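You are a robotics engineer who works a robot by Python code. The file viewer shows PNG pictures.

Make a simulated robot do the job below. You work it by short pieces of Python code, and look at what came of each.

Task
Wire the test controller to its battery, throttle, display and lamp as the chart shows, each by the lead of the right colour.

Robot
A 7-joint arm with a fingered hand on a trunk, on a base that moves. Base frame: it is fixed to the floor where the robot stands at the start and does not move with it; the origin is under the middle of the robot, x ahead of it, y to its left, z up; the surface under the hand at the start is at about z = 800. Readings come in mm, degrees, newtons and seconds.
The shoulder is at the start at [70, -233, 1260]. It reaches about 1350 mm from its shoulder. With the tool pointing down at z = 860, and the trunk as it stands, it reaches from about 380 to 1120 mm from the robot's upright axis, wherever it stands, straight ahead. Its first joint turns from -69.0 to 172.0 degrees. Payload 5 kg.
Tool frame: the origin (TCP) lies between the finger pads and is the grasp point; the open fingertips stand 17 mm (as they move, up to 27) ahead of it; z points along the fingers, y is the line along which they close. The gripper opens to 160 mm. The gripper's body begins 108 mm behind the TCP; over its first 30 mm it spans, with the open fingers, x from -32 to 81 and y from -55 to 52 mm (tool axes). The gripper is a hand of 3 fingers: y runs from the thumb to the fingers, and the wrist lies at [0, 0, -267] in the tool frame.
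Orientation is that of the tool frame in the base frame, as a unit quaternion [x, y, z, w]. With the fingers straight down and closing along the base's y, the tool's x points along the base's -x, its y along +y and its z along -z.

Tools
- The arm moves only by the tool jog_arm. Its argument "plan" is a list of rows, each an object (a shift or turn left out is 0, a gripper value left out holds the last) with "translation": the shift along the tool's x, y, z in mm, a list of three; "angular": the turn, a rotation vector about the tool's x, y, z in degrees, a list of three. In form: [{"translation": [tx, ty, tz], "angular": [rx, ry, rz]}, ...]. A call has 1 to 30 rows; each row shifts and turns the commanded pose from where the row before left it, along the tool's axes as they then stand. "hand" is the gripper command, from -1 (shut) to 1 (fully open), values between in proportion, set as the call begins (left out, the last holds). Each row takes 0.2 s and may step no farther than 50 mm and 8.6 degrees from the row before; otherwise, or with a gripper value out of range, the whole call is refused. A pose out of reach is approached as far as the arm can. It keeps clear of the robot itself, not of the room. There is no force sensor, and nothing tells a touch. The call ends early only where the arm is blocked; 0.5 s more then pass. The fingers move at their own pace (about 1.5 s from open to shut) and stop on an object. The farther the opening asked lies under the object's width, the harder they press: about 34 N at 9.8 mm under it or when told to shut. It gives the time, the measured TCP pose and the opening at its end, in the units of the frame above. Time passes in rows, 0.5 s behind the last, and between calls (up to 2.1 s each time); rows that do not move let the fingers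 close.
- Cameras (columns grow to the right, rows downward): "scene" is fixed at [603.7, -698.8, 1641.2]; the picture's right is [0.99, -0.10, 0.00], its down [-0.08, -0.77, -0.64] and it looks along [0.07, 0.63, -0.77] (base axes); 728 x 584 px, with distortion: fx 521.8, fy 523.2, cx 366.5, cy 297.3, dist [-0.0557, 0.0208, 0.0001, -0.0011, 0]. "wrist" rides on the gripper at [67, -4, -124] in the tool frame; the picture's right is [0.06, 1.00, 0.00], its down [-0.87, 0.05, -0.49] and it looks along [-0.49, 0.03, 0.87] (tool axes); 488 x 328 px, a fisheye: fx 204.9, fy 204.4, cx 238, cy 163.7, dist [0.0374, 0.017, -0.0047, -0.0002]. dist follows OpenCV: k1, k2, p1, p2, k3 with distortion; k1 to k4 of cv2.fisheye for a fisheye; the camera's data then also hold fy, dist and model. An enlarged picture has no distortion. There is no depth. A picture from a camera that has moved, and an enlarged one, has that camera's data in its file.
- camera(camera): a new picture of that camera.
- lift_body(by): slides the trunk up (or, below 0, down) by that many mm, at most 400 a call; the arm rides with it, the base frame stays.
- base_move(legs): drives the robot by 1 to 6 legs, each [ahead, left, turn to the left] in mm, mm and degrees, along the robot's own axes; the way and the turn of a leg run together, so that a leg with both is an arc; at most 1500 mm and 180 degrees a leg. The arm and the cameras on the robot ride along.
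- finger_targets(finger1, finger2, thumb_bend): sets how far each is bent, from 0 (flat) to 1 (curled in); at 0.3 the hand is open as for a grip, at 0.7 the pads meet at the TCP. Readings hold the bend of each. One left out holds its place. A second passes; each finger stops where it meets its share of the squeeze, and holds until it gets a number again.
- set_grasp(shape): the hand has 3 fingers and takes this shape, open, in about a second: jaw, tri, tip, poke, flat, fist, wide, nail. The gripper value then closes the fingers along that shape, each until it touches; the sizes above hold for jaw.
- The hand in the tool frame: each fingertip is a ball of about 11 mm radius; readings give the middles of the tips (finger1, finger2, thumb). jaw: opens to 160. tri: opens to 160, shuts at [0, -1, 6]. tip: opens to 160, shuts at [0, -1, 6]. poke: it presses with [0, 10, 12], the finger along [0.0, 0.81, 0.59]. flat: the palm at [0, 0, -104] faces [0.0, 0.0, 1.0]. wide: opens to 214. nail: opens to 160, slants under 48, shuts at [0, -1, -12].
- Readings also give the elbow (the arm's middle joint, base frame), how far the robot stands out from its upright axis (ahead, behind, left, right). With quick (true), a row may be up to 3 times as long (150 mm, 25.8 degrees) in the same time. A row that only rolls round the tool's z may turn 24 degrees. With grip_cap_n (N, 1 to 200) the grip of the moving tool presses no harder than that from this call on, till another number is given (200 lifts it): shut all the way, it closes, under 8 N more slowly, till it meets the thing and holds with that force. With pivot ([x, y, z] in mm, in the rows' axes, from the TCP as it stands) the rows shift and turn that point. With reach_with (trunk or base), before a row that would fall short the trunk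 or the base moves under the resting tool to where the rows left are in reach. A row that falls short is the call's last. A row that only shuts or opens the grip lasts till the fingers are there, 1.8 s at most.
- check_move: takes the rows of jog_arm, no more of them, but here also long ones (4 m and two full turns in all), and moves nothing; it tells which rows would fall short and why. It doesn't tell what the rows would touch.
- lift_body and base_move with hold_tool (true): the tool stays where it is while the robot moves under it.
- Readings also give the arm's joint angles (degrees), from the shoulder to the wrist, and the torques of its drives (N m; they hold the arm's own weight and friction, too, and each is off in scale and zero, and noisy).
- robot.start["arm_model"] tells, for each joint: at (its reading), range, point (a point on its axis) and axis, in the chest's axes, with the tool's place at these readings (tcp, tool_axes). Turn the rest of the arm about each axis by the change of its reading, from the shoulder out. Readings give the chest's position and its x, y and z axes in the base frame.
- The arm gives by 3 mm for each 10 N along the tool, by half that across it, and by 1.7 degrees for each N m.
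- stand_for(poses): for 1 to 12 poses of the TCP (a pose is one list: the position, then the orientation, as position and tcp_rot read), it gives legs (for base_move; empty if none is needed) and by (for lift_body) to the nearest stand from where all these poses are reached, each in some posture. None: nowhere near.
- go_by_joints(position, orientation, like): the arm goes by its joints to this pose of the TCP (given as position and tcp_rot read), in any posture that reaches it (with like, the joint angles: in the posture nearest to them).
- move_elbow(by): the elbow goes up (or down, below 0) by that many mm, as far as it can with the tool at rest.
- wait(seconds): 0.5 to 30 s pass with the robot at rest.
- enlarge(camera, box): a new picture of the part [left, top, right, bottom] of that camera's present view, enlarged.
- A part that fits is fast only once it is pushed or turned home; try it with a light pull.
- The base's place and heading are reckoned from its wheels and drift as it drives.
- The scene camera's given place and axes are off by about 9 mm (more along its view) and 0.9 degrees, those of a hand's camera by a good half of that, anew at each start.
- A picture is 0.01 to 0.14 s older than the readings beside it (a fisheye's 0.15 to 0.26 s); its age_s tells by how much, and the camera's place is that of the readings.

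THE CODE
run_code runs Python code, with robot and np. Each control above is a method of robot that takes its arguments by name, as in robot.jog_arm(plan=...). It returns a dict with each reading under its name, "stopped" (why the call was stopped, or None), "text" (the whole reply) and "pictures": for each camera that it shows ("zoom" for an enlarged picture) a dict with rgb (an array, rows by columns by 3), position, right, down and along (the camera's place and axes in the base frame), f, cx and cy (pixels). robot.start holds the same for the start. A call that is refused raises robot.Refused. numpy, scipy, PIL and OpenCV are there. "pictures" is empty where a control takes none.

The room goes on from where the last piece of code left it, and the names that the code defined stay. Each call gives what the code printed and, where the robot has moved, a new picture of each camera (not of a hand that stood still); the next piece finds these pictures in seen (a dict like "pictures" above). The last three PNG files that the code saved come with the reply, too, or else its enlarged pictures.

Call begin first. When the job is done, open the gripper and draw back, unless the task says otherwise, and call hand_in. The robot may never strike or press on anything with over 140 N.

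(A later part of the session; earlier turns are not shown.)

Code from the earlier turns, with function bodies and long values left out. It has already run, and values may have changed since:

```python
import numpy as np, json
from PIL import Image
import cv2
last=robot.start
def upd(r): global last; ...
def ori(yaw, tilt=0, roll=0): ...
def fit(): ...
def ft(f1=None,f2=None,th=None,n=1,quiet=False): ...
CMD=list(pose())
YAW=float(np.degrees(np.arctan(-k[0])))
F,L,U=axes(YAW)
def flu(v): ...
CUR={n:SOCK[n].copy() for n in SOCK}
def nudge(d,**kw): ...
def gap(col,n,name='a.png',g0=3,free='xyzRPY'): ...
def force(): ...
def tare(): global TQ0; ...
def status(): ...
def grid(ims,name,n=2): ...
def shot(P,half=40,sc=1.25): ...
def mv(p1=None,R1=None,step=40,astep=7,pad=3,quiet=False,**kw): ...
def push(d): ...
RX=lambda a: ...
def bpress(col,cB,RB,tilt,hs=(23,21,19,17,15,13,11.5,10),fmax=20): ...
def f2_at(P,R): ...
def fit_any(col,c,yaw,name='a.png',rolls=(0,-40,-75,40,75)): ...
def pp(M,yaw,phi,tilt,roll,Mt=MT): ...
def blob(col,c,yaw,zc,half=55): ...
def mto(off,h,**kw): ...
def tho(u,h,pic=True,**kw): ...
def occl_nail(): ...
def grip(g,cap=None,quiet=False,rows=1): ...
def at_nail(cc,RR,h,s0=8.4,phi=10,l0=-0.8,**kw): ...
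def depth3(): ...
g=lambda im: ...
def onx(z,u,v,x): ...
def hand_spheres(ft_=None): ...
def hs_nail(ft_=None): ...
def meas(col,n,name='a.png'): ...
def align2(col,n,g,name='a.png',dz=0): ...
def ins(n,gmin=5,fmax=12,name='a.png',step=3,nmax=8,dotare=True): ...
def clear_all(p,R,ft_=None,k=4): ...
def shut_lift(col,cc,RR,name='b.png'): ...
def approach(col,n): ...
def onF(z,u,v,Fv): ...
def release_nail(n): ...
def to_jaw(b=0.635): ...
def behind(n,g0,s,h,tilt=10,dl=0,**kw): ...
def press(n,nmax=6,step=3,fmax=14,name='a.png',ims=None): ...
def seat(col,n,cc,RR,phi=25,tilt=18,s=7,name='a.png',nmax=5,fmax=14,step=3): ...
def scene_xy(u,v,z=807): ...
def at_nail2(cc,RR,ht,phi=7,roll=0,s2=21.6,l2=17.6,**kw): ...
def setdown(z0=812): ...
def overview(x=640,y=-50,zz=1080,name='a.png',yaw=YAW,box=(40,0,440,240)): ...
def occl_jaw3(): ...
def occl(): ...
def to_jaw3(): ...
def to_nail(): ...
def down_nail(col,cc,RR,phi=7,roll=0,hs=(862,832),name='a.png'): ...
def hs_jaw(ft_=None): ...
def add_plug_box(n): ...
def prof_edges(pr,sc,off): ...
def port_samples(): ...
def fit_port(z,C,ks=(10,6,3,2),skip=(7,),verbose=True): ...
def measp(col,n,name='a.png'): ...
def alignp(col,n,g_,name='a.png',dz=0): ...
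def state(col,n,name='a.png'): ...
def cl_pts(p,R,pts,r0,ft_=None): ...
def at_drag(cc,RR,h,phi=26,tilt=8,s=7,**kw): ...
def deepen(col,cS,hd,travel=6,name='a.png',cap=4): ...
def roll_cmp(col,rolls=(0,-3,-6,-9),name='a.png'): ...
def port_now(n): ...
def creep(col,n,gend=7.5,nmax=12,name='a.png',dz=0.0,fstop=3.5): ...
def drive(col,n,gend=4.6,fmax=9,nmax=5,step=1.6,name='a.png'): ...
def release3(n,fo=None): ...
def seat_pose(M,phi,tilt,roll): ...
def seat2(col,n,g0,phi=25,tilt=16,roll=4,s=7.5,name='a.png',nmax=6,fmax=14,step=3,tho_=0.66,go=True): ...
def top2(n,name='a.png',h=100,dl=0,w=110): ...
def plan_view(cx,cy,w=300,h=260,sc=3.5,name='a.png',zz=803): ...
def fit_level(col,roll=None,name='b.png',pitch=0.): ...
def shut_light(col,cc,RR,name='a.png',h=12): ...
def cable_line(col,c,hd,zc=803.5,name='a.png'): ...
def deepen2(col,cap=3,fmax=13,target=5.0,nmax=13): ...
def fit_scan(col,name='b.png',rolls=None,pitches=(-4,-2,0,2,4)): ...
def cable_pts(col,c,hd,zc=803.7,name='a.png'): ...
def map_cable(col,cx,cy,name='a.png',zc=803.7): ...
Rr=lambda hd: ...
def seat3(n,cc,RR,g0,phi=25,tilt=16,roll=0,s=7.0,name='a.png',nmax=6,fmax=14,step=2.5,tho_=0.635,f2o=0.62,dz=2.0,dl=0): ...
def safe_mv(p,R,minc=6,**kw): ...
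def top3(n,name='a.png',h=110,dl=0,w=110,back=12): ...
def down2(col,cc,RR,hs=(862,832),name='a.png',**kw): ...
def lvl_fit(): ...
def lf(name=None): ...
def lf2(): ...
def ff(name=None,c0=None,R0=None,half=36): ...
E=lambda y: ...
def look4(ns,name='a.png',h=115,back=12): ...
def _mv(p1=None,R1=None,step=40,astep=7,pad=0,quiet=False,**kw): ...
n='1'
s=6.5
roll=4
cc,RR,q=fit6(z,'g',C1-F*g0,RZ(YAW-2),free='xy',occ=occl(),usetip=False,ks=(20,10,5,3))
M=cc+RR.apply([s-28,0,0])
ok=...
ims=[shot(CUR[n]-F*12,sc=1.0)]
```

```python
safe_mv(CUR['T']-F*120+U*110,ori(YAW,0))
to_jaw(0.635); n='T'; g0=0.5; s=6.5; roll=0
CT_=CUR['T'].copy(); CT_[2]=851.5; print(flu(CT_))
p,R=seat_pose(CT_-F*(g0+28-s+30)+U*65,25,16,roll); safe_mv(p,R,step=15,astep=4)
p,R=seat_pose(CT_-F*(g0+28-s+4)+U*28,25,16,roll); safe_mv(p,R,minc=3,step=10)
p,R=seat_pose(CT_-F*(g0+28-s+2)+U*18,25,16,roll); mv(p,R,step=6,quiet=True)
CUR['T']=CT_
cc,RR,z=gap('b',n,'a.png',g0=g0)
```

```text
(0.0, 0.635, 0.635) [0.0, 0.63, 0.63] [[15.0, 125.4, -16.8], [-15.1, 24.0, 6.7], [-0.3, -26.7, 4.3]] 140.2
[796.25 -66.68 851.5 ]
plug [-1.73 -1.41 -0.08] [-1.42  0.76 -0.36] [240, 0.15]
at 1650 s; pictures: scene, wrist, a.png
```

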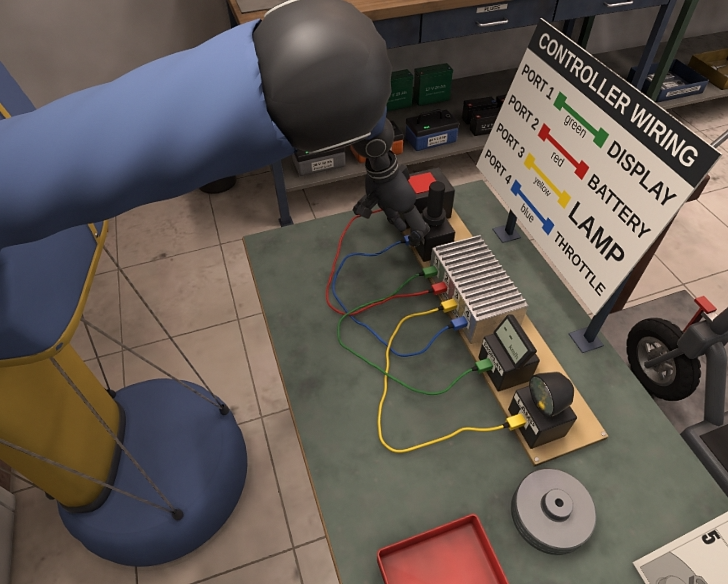

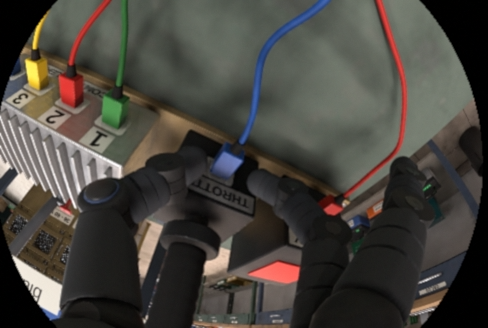

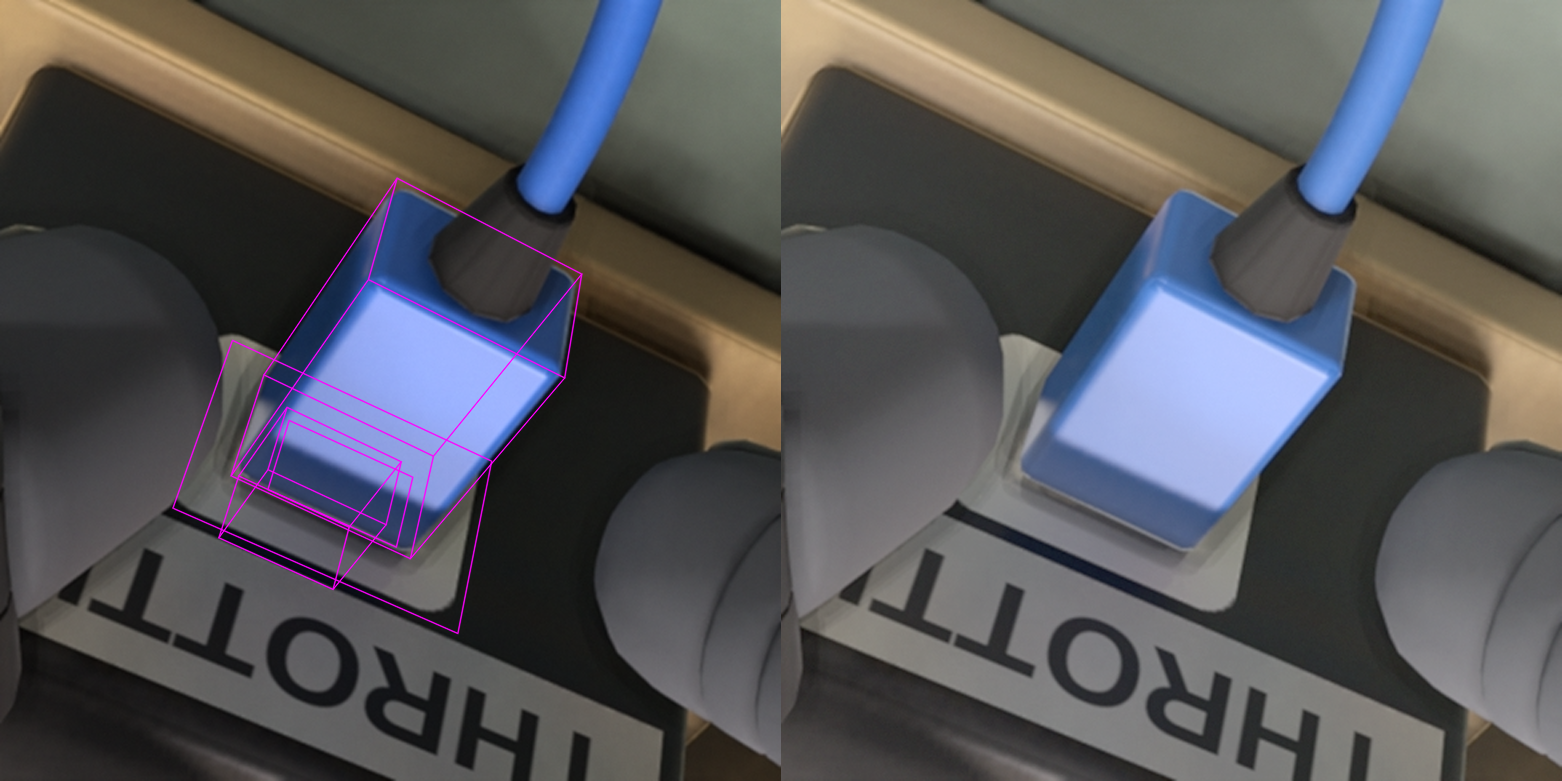

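```python
CUR['T']=cc+F*0.5
M=cc+RR.apply([s-28,0,0]); tare()
p,R=seat_pose(M+U*2.0,25,16,0); print(clear_all(p,R,k=2)); mv(p,R,step=5,quiet=True); status()
ft(None,0.66,None,quiet=True); ft(None,0.78,0.675,quiet=True); upd(robot.wait(seconds=0.7)); status()
ims=[shot(CUR[n]-F*10,sc=1.0)]; back=0
for i in range(3):
    push([-1.0,0,0]); back+=1; fo=force()
    if fo[0]<-5: break
ims.append(shot(CUR[n]-F*10,sc=1.0))
d=[back+2.5,-0.5,0]; tot=-back
for i in range(5):
    push(d); tot+=d[0]; fo=force(); ims.append(shot(CUR[n]-F*10,sc=1.0))
    if fo[0]>13 or tot>9: break
    d=[2.2,0 if abs(fo[1])<2 else -0.25*fo[1],0 if abs(fo[2])<3 else -0.15*fo[2]]
push([-min(6,0.40*fo[0]),0,0]); ft(None,0.63,0.645,n=2,quiet=True); status()
nudge([-3,0,8],step=4,quiet=True); nudge([-5,0,10],step=6,quiet=True); ims.append(shot(CUR[n]-F*10,sc=1.0))
grid(ims[:2]+ims[-4:],'a.png',3)
```

```text
[(1.5, 10, 11), (9.4, 0, 11)]
   err FLU [5.04 5.52 1.83] force FLU [-0.6 -0.3  0.2] tips [[-15.1, 24.0, 6.7], [-0.3, -26.7, 4.3]]
   err FLU [4.66 5.2  1.13] force FLU [-1.8 -1.8  0.3] tips [[-14.4, 13.4, 4.1], [-0.1, -17.8, 4.4]]
   err FLU [5.56 5.23 0.93] force FLU [-3.9 -2.5  0.9] tips [[-14.4, 13.4, 4.1], [-0.1, -17.8, 4.4]]
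   err FLU [6.36 5.27 1.23] force FLU [-6.1 -2.2  0.4] tips [[-14.4, 13.4, 4.1], [-0.1, -17.8, 4.4]]
   err FLU [4.41 6.1  0.53] force FLU [ 3.9 -1.   0.3] tips [[-14.4, 13.4, 4.1], [-0.1, -17.8, 4.4]]
   err FLU [2.57 5.91 0.43] force FLU [ 6.8 -1.1 -0.2] tips [[-14.8, 14.0, 3.9], [0.3, -16.5, 4.9]]
   err FLU [0.18 5.54 0.13] force FLU [12.9 -0.9 -2.5] tips [[-14.8, 14.0, 3.9], [0.0, -16.2, 4.1]]
   err FLU [-1.24  5.36  1.03] force FLU [15.8 -0.3 -1.3] tips [[-14.5, 15.3, 3.9], [0.0, -16.2, 4.1]]
   err FLU [4.29 4.65 0.73] force FLU [ 3.2 -0.3  1.5] tips [[-15.2, 14.2, 4.1], [0.0, -16.2, 4.1]]
   err FLU [6.13 4.63 1.83] force FLU [-0.2  0.  -0.4] tips [[-15.2, 25.4, 6.0], [-0.5, -23.3, 4.8]]
at 1664 s; pictures: scene, wrist, a.png
```

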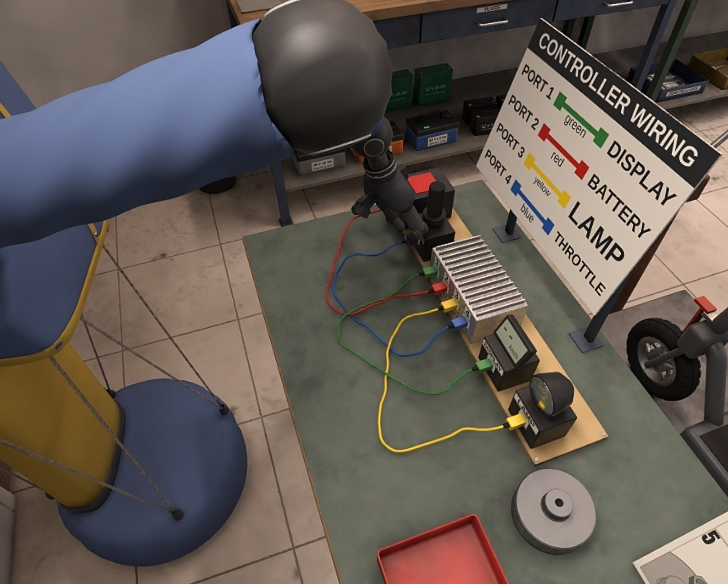

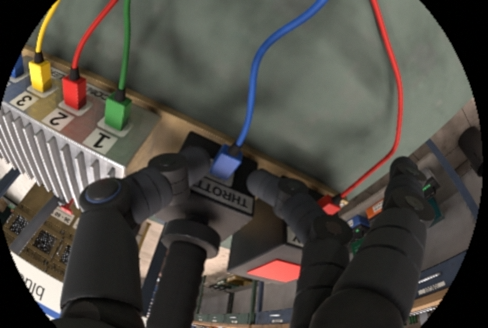

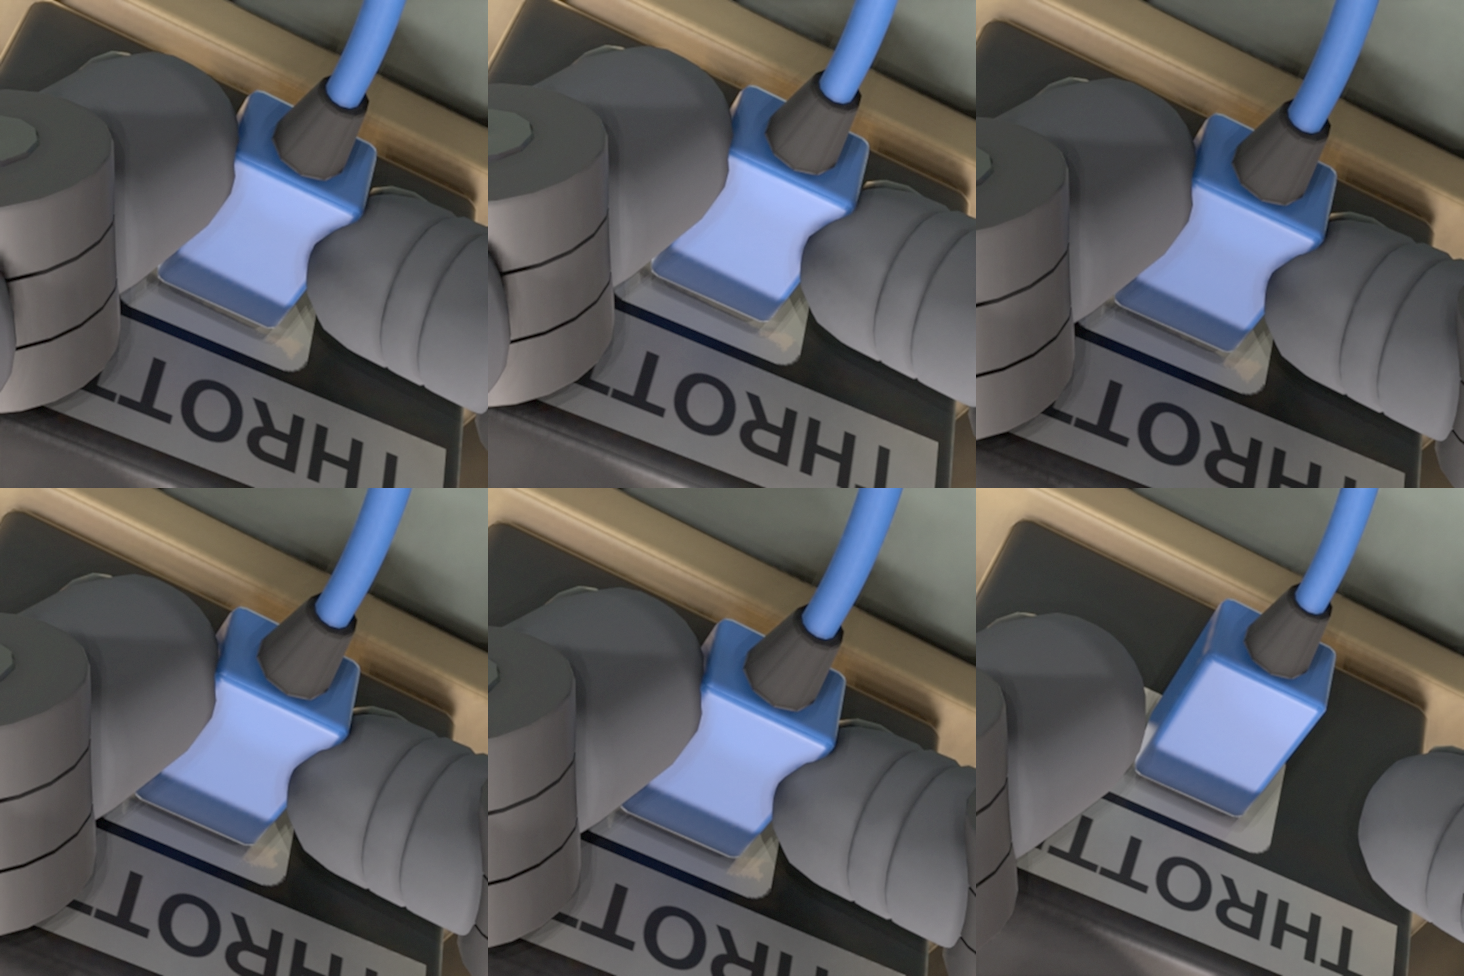

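```python
nudge([-35,0,45],step=15,quiet=True)
mv(CUR['T']-F*125+U*115,ori(YAW,0),quiet=True)
to_nail()
safe_mv(CUR['T']-F*60+U*172,ori(YAW,0))
look4('TB','a.png',h=170,back=14)
safe_mv(CMD[0]-F*150+U*20,CMD[1])
safe_mv(np.array([590,190,1070.]),ori(YAW,0))
upd(robot.set_grasp(shape='jaw')); upd(robot.jog_arm(plan=[{}]*3,hand=1.0)); upd(robot.wait(seconds=3)); print(last['gripper_width'],last['position'])
s1=robot.camera(camera='scene')['pictures']['scene']['rgb']; s0=robot.start['pictures']['scene']['rgb']
Image.fromarray(np.hstack([s0,s1])).save('b.png')
zz=robot.enlarge(camera='scene',box=[310,160,630,480])['pictures']['zoom']; Image.fromarray(cv2.resize(g(zz['rgb']),None,fx=1.8,fy=1.8,interpolation=cv2.INTER_CUBIC)).save('c.png')
```

```text
159.7 [595.3, 195.4, 1071.7]
at 1684 s; pictures: scene, wrist, a.png, b.png, c.png
```

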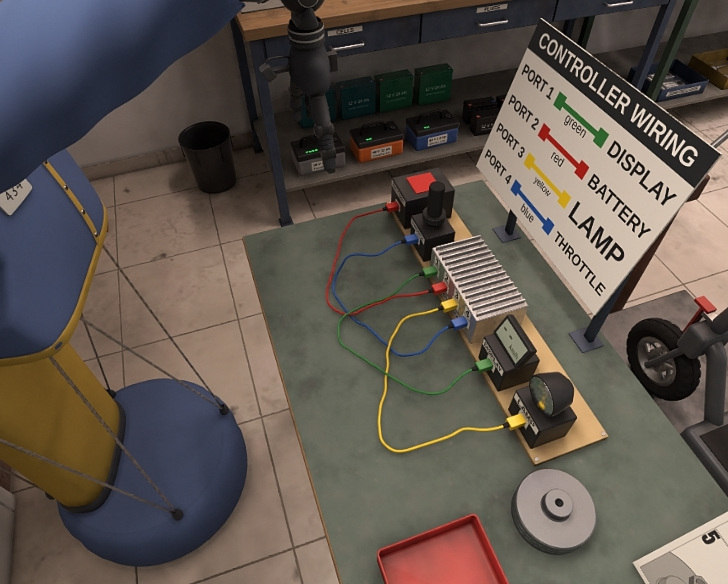

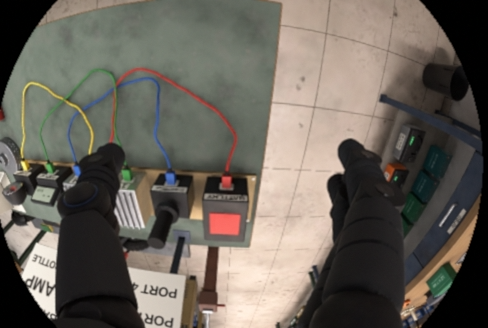

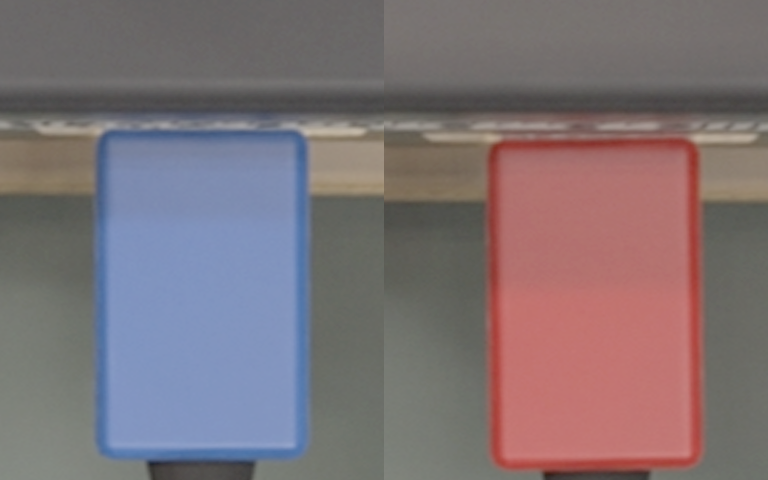

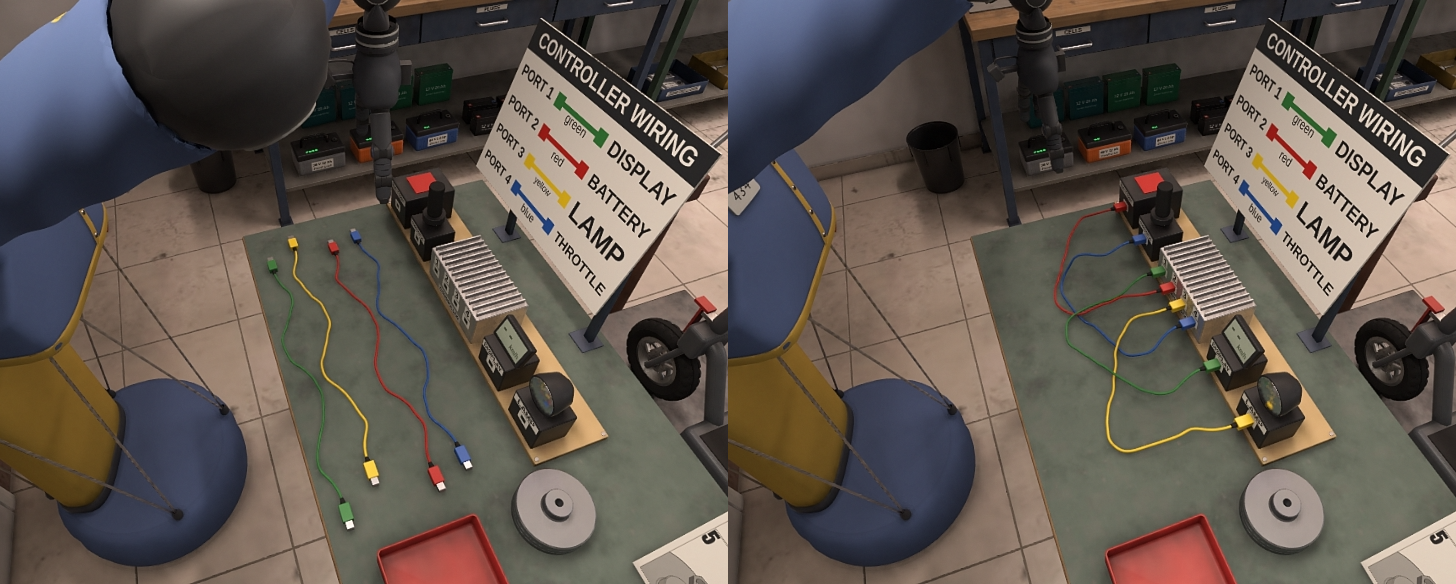

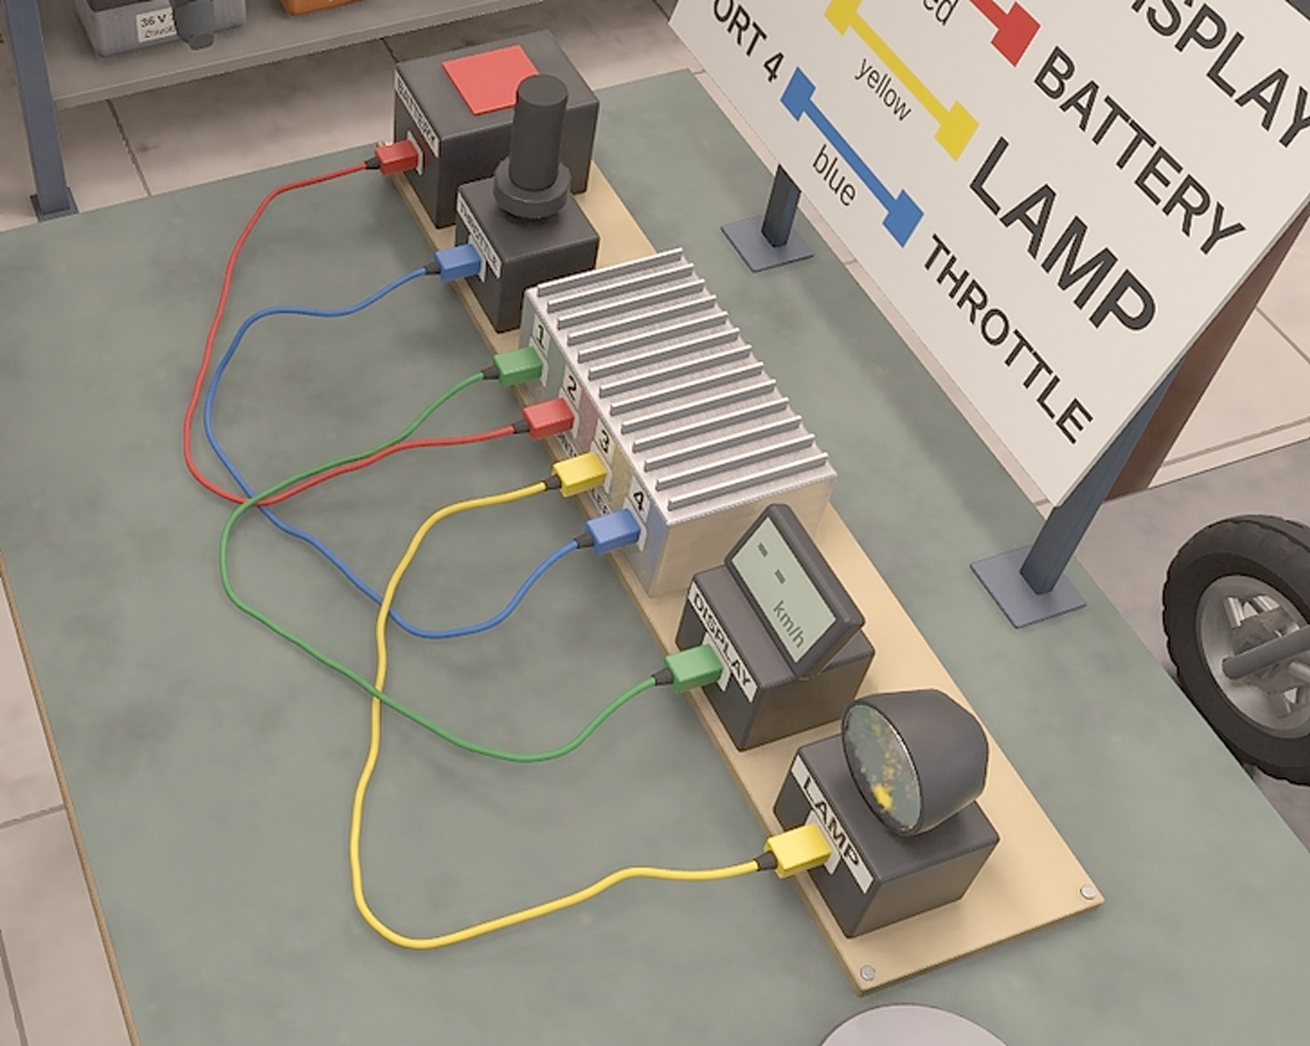

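Request:
hand_in()

```text
Handed in.
```

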